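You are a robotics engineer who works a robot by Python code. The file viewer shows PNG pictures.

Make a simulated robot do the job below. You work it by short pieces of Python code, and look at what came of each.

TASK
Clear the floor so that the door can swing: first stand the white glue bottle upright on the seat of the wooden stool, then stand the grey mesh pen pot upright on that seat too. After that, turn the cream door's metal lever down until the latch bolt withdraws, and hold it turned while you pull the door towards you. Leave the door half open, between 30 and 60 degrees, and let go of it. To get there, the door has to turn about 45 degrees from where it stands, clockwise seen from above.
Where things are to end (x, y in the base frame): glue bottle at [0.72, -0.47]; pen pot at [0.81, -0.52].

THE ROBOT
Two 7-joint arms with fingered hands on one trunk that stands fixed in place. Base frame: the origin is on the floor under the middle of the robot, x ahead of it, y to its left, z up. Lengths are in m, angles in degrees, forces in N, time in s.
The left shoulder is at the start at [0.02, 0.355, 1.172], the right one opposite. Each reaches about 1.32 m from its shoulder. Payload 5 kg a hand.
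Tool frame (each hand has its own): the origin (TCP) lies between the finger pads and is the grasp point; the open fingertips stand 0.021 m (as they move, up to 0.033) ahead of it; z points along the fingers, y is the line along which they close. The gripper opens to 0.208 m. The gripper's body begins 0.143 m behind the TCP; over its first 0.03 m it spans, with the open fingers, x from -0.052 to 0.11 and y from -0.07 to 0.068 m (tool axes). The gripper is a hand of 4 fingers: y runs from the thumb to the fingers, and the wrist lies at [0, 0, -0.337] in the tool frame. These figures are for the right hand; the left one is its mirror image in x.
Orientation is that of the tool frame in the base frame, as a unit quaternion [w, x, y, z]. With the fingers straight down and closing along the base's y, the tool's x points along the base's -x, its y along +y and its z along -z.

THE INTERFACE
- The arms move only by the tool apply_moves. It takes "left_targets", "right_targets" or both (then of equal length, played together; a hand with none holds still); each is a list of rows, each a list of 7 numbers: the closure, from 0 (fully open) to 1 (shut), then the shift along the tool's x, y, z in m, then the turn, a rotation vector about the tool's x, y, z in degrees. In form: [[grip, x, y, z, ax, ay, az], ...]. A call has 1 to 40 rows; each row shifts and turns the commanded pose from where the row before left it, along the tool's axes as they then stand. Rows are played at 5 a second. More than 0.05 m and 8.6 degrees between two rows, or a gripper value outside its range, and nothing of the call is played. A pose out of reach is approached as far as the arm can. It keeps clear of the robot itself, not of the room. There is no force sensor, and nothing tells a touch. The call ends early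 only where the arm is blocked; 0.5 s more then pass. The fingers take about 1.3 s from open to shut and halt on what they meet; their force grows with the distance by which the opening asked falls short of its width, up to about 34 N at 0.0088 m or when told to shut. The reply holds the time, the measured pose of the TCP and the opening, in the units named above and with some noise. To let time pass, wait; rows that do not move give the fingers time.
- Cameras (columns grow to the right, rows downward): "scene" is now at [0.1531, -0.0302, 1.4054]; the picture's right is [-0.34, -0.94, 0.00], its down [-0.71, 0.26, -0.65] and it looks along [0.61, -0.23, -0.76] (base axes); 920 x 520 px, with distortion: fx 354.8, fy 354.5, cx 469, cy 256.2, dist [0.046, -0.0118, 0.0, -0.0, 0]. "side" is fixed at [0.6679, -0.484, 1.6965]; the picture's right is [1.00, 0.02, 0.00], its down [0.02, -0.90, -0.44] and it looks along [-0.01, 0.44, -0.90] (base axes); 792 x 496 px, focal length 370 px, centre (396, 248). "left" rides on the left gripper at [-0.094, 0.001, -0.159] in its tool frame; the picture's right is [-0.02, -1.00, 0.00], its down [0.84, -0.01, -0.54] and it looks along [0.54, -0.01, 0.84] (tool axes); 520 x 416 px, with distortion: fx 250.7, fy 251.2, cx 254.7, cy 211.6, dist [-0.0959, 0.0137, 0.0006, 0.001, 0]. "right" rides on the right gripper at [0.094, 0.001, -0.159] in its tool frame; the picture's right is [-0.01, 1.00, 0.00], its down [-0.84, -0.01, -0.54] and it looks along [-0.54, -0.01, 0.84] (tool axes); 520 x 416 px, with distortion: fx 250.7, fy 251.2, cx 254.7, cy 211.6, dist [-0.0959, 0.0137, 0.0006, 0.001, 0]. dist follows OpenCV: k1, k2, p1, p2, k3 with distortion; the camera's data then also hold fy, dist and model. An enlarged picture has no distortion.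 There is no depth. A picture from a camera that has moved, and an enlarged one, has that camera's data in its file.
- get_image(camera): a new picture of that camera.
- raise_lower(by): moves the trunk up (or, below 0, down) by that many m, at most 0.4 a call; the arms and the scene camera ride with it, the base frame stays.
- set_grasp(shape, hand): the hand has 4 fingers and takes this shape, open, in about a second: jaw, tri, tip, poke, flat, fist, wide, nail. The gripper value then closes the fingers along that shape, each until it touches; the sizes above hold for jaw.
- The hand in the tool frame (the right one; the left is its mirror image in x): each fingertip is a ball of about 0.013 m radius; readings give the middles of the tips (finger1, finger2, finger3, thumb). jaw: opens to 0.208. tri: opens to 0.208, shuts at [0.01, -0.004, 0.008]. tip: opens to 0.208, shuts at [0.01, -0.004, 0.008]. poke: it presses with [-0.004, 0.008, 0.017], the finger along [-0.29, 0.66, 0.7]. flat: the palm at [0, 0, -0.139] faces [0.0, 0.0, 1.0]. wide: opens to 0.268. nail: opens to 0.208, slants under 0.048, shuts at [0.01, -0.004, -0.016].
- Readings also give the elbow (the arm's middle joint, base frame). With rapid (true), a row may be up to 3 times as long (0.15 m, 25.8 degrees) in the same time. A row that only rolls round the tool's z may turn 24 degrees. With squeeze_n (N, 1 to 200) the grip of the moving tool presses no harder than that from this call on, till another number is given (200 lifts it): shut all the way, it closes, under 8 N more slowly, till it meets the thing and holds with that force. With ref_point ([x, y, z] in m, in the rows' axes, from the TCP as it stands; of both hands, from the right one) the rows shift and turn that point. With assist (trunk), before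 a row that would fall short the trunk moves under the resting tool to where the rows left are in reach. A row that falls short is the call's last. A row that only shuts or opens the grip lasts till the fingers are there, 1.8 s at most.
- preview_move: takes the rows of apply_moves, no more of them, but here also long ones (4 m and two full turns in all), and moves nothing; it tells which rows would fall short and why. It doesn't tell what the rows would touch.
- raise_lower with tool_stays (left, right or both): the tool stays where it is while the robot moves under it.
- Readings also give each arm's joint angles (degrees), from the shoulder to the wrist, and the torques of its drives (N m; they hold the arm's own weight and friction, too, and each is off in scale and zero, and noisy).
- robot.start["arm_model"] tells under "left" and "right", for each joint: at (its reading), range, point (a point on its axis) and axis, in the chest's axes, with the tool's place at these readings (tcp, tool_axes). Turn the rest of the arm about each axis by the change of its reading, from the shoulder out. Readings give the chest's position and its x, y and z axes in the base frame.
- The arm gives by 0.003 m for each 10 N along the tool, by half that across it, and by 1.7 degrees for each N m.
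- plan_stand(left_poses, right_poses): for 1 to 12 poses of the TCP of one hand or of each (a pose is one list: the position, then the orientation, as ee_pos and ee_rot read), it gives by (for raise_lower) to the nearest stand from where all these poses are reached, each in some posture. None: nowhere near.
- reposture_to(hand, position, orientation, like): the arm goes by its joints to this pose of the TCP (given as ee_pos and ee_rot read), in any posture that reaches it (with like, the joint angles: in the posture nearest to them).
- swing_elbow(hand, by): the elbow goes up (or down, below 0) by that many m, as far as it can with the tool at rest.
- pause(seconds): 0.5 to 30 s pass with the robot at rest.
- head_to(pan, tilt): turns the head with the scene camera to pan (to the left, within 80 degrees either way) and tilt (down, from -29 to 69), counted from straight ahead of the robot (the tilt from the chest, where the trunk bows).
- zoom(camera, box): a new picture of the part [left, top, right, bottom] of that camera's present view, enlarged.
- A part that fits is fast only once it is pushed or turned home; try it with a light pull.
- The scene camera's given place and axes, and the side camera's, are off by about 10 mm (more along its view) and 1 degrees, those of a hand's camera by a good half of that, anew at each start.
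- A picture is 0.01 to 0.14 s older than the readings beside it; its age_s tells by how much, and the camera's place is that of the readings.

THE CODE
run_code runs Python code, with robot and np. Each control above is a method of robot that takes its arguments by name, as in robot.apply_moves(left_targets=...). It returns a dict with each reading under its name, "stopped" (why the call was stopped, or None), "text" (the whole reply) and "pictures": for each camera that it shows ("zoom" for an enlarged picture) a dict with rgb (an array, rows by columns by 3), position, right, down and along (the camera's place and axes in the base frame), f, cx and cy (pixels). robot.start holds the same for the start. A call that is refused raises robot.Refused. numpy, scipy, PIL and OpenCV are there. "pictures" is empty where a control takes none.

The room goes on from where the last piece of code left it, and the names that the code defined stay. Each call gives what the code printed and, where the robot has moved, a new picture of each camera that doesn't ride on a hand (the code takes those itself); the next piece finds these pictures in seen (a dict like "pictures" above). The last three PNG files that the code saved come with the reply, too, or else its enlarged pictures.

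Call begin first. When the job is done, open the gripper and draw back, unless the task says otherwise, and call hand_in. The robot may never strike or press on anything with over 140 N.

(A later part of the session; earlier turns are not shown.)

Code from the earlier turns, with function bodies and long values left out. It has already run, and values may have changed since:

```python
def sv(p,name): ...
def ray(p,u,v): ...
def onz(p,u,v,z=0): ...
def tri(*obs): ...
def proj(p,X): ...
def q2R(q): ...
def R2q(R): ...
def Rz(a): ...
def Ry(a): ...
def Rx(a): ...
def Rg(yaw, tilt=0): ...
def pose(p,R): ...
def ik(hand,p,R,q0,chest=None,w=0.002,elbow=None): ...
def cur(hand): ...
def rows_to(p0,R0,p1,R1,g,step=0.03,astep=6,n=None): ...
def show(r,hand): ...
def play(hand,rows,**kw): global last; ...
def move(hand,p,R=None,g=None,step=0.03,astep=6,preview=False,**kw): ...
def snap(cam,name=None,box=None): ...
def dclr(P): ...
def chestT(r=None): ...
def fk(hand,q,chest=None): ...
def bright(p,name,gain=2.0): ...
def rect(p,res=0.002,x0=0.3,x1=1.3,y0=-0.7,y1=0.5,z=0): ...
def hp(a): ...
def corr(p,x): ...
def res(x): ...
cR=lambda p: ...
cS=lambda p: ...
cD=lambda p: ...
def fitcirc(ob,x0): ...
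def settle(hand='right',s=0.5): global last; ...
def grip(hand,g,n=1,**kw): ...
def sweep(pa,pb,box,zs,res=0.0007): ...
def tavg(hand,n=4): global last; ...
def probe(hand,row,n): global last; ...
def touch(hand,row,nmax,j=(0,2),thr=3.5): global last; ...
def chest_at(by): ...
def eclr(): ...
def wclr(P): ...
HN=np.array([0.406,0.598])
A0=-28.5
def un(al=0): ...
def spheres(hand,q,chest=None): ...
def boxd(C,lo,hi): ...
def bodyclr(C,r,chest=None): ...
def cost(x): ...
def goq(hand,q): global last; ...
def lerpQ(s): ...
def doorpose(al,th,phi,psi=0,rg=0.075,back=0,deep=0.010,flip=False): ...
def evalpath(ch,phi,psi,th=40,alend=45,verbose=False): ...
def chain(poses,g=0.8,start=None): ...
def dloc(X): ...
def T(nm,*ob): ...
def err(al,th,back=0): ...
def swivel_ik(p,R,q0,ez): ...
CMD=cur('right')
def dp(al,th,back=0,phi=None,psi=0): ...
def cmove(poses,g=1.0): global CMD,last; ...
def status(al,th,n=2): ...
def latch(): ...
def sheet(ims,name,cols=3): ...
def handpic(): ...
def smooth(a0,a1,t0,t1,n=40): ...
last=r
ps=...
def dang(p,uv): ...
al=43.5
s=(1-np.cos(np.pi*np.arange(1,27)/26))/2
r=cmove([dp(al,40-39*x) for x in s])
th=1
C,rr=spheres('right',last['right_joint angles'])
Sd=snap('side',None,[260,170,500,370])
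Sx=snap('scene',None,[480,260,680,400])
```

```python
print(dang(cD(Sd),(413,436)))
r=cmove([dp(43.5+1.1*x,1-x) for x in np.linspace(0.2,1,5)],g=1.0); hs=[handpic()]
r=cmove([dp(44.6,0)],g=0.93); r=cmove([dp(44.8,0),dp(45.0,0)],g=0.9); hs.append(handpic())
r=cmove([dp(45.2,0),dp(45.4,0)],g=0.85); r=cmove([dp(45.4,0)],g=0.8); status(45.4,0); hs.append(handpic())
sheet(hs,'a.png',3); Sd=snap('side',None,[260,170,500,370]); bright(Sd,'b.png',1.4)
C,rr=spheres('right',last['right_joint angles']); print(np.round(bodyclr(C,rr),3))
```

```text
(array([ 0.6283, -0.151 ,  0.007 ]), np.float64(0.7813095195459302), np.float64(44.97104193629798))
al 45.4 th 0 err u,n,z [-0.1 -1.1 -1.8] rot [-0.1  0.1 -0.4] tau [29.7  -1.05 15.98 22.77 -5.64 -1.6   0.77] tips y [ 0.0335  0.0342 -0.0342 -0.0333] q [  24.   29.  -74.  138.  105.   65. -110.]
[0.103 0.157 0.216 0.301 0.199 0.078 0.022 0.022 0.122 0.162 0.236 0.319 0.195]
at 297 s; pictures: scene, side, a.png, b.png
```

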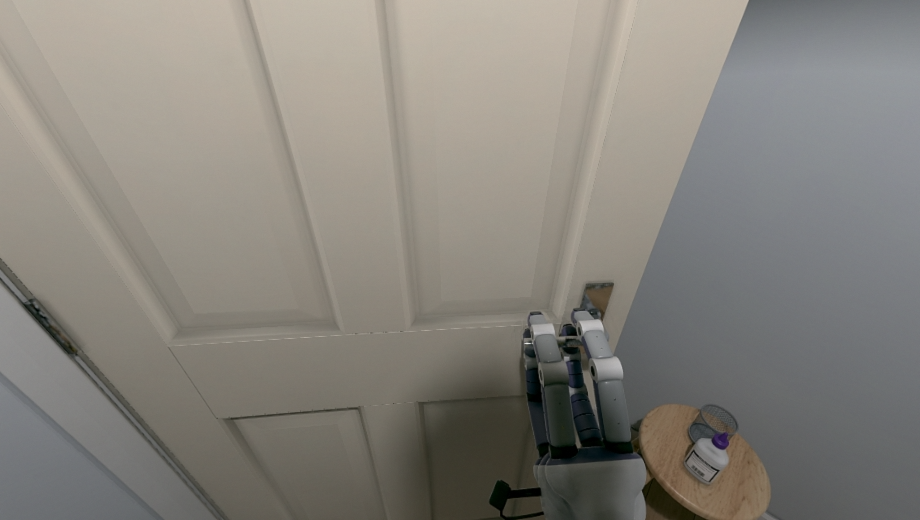

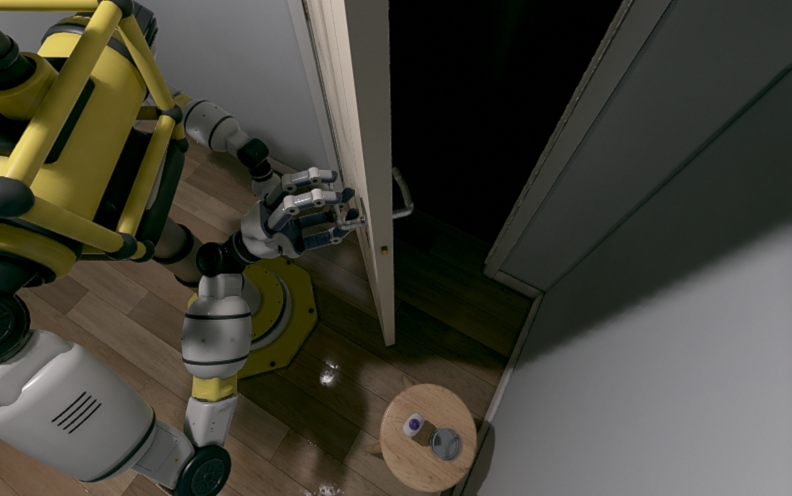

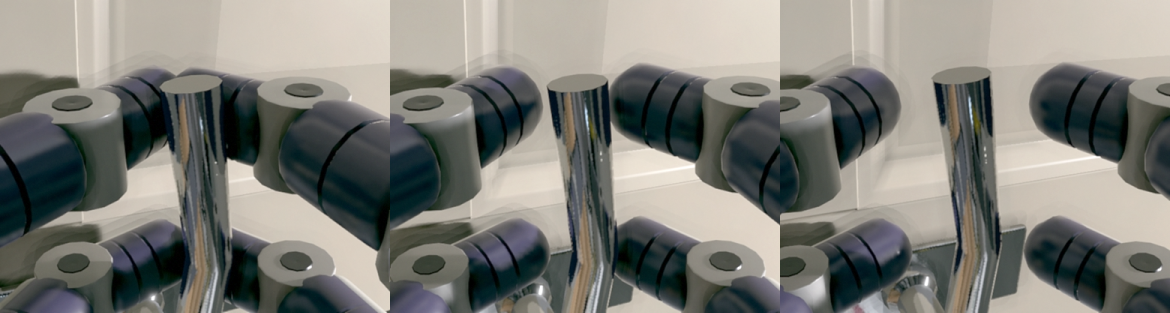

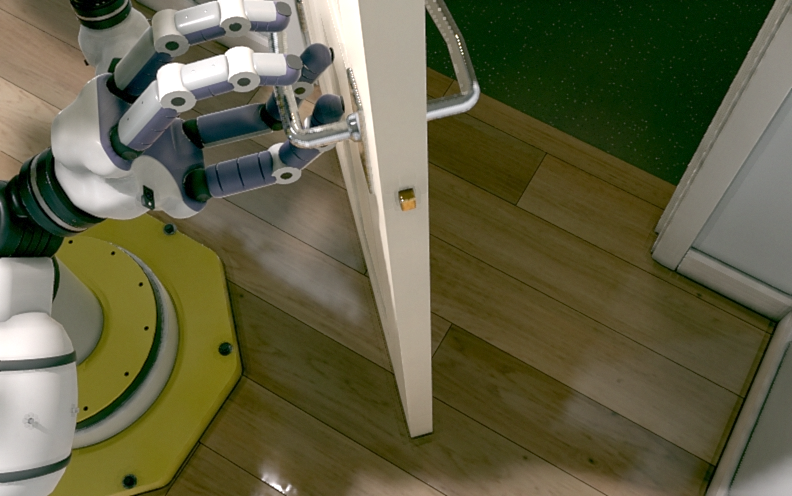

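```python
seq=[(0.008,27,-2),(0.016,29,-5),(0.025,31,-8),(0.035,33,-12),(0.045,35,-17),(0.058,37,-22),(0.072,39,-27),(0.088,41,-32),(0.105,42,-37),(0.125,43,-42)]
ps=[dp(45.4,0,back=b,phi=f,psi=s) for b,f,s in seq]
q=np.array(last['right_joint angles']);u,n=un(45.3)
for p,R in ps:
    q,P=swivel_ik(p,R,q,-74);C,rr=spheres('right',q)
    print(np.round(p,3),np.round(P[5],2),np.round(P[3],2),np.round(q),'body %.3f'%bodyclr(C,rr).min())
r=robot.preview_move(right_targets=chain(ps,0.8,start=CMD)); print(r['text'])
if r['text'].startswith('every row'):
    r=cmove(ps[:6],g=0.8); show(r,'right'); bright(snap('right'),'a.png',1.2); bright(snap('side',None,[200,150,480,370]),'b.png',1.4)
```

```text
[ 0.533 -0.041  1.023] [ 0.25 -0.14  0.87] [ 0.2  -0.58  0.73] [  23.   31.  -74.  138.  102.   62. -107.] body 0.024
[ 0.527 -0.043  1.019] [ 0.25 -0.15  0.86] [ 0.2  -0.61  0.74] [  22.   34.  -74.  138.   99.   59. -102.] body 0.029
[ 0.52  -0.047  1.015] [ 0.26 -0.17  0.84] [ 0.19 -0.63  0.75] [ 22.  37. -74. 137.  95.  56. -97.] body 0.034
[ 0.514 -0.052  1.009] [ 0.27 -0.2   0.83] [ 0.19 -0.66  0.77] [ 23.  40. -74. 137.  90.  52. -91.] body 0.045
[ 0.509 -0.059  1.003] [ 0.28 -0.23  0.82] [ 0.18 -0.69  0.8 ] [ 24.  45. -74. 136.  85.  49. -83.] body 0.068
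[ 0.503 -0.069  0.995] [ 0.3  -0.26  0.81] [ 0.18 -0.72  0.82] [ 25.  49. -74. 134.  78.  46. -74.] body 0.096
[ 0.499 -0.081  0.987] [ 0.32 -0.29  0.8 ] [ 0.18 -0.74  0.85] [ 26.  53. -74. 133.  70.  44. -64.] body 0.129
[ 0.497 -0.096  0.979] [ 0.34 -0.33  0.79] [ 0.17 -0.76  0.88] [ 28.  57. -74. 131.  61.  44. -54.] body 0.142
[ 0.495 -0.113  0.972] [ 0.36 -0.36  0.79] [ 0.17 -0.78  0.91] [ 30.  60. -74. 129.  53.  44. -44.] body 0.146
[ 0.495 -0.134  0.964] [ 0.38 -0.4   0.79] [ 0.16 -0.8   0.93] [ 32.  64. -74. 127.  45.  45. -34.] body 0.149
every row is in reach
right fingertips at the last pose, as now bent (base frame): [[0.456, -0.113, 0.974], [0.491, -0.148, 1.005], [0.54, -0.139, 0.958], [0.503, -0.104, 0.929]]
t 298.7 stopped None right [ 0.502  -0.067   0.9916] [0.492 0.109 0.459 0.732] open 0.0403 
  q [ 29.8  49.6 -79.8 134.   79.4  49.8 -74.6] elbow [ 0.2033 -0.7198  0.838 ] chest 1.1481 
  tau [29.74 10.74 19.31 23.11 -3.69  2.08  0.84]
at 299 s; pictures: scene, side, a.png, b.png
```

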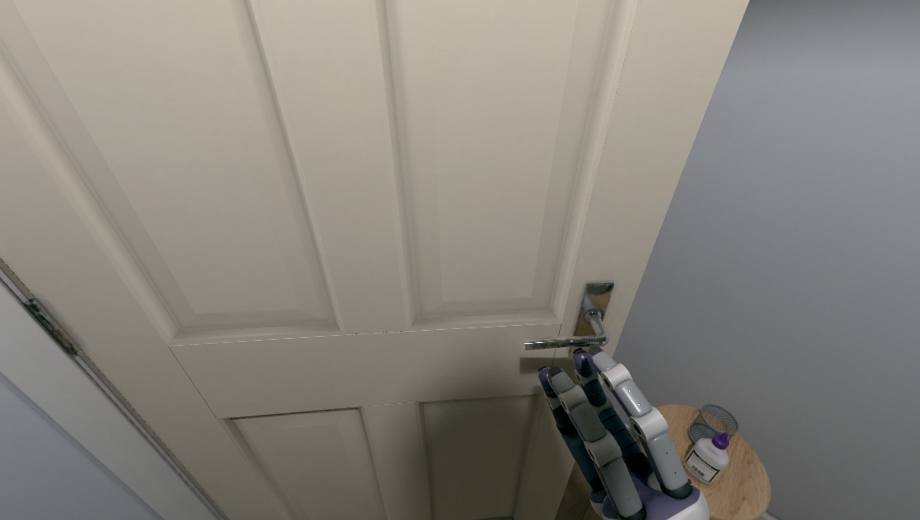

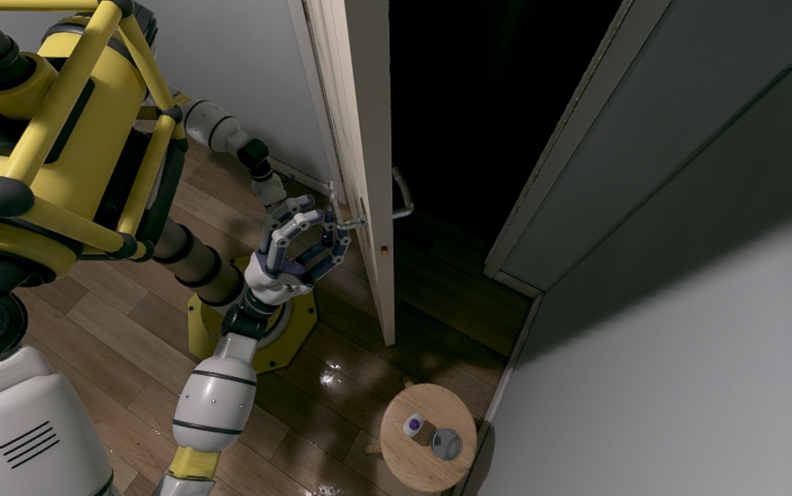

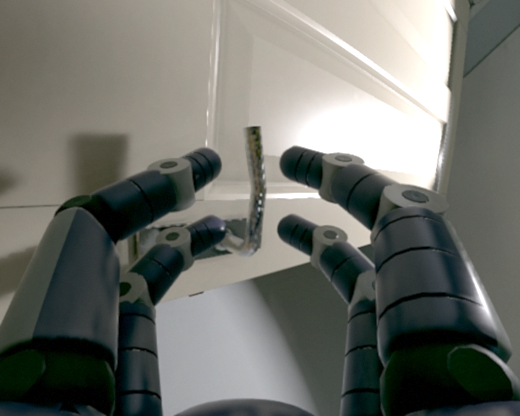

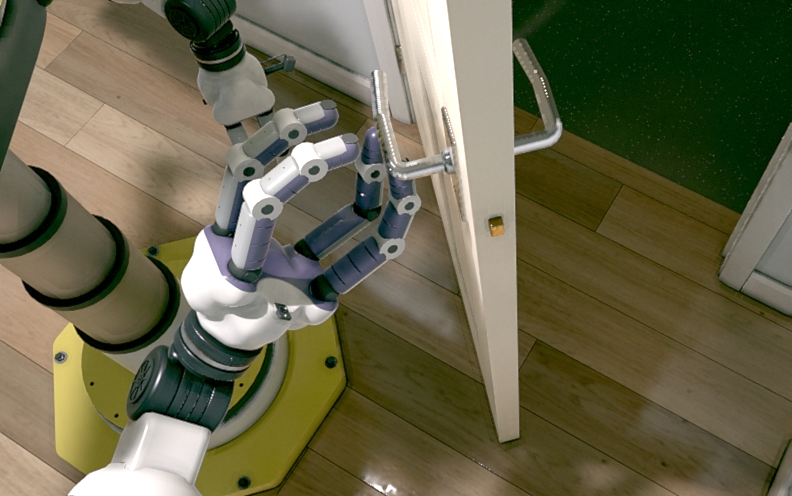

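```python
r=cmove(ps[6:],g=0.8); show(r,'right')
p,R=cur('right')
r=move('right',[0.44,-0.34,1.02],R,g=0.8,step=0.025); eclr()
r=grip('right',0.0); r=grip('left',0.0)
C,rr=spheres('right',last['right_joint angles']); print('body',bodyclr(C,rr).min())
last=robot.head_to(pan=-10,tilt=45)
F0=snap('side',None,[330,290,450,365]); last=robot.pause(seconds=6)
F1=snap('side',None,[330,290,450,365]); bright(F1,'a.png',1.6)
F2=snap('side',None,[350,385,510,490]); bright(F2,'b.png',1.4)
print('door picture change',np.abs(F0['rgb'].astype(float)-F1['rgb']).mean())
F3=snap('scene'); uv=proj(cS(F3),[0.765,-0.5,0.5])[0]; print(uv)
F4=snap('scene',None,[int(uv[0]-110),int(uv[1]-70),int(uv[0]+110),int(uv[1]+70)]); bright(F4,'c.png',1.4)
```

```text
t 300.1 stopped None right [ 0.4946 -0.1348  0.9621] [ 0.433 -0.062  0.494  0.752] open 0.0403 
  q [ 43.   64.5 -87.1 126.3  50.   49.  -38.6] elbow [ 0.1933 -0.7976  0.9655] chest 1.1485 
  tau [32.84 16.66 21.41 18.17 -0.42  3.7   0.76]
t 302.4 stopped None right [ 0.4392 -0.339   1.0204] [ 0.433 -0.061  0.497  0.749] open 0.0403 
  q [ 42.5  90.9 -86.5 128.5  40.5  66.3 -18.9] elbow [ 0.0436 -0.8628  1.1279] chest 1.1464 
  tau [19.99 27.82 20.7  12.4   1.24  3.48  0.94]
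   elbow to bottle 0.927, to seat 0.948
t 303.9 stopped None right [ 0.4389 -0.3391  1.0203] [ 0.434 -0.063  0.493  0.751] open 0.2073 
  q [ 42.4  90.6 -86.6 128.3  40.6  66.7 -19.1] elbow [ 0.0459 -0.8674  1.1262] chest 1.1464 
  tau [21.08 28.39 20.18 12.69  1.35  3.48  0.78]
t 305.5 stopped None left [0.167  0.3226 0.3061] [ 0.006 -0.251  0.957 -0.145] open 0.2077 
  q [ -42.9   31.6  -13.5  122.9 -153.9   61.6  -37.6] elbow [-0.2499  0.6163  0.803 ] chest 1.1464 
  tau [-7.1  11.28  2.16 25.37  0.96 -0.36 -0.06]
body 0.1663046732037011
door picture change 0.8113468352883676
[590.5694 308.6739]
at 313 s; pictures: scene, side, a.png, b.png, c.png
```

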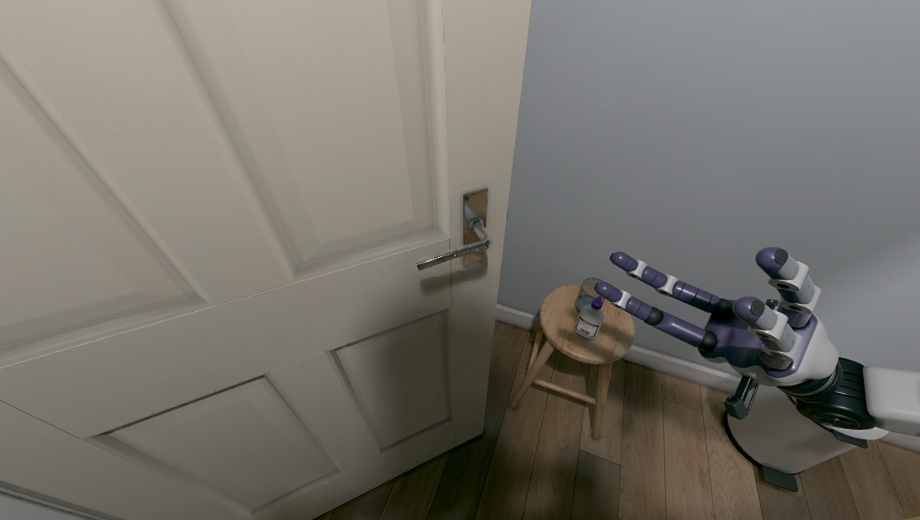

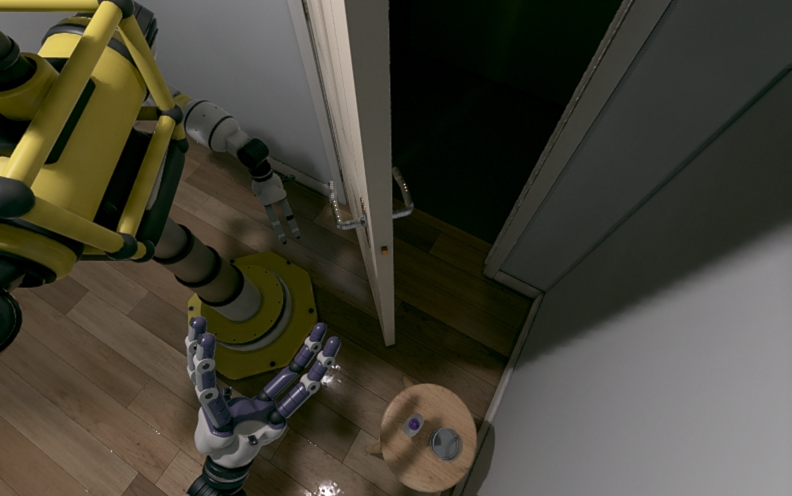

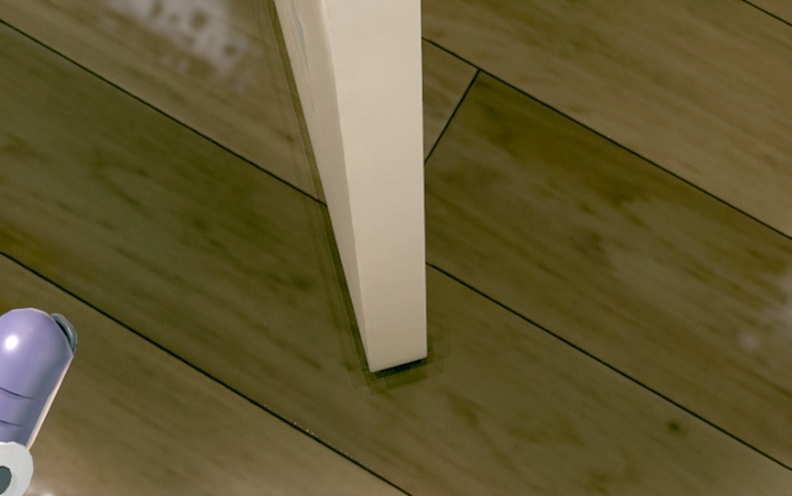

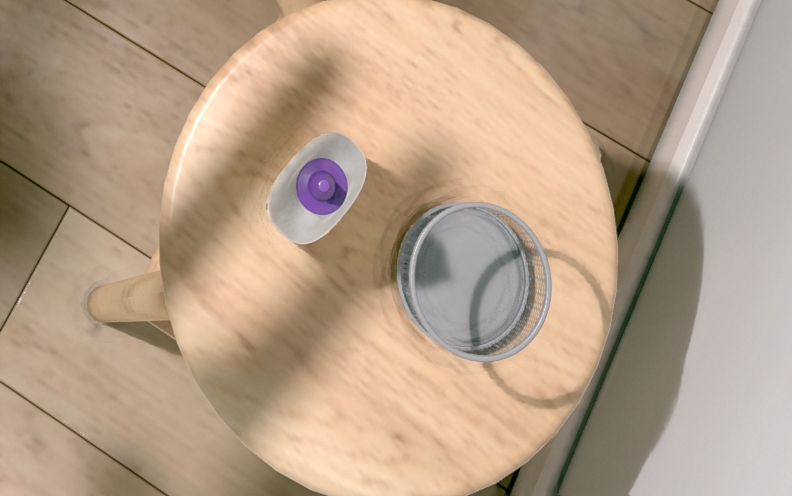

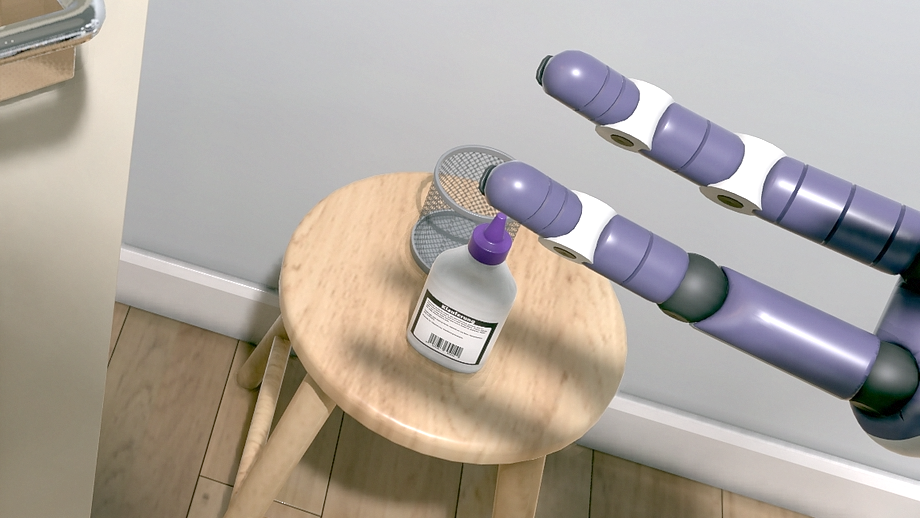

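```python
print('door',dang(cD(F1),(370,372)))
print('bottle',onz(cD(F2),323,185,0.62),'pot',onz(cD(F2),480,281,0.547),onz(cD(F2),463,276,0.455))
p,R=cur('right');print('right tips',np.array(last['right_fingertips'])@R.T+p)
```

```text
door (array([ 0.6248, -0.1531,  0.007 ]), np.float64(0.7823243596827104), np.float64(45.25916530812489))
bottle [ 0.7189 -0.4728  0.62  ] pot [ 0.8125 -0.5216  0.547 ] [ 0.8136 -0.5221  0.455 ]
right tips [[ 0.3399 -0.3311  1.09  ]
 [ 0.3764 -0.3656  1.1208]
 [ 0.5416 -0.3338  0.9598]
 [ 0.5073 -0.299   0.9288]]
at 313 s; pictures: none, as the robot has not moved
```

Request:
hand_in()

```text
Handed in.
```

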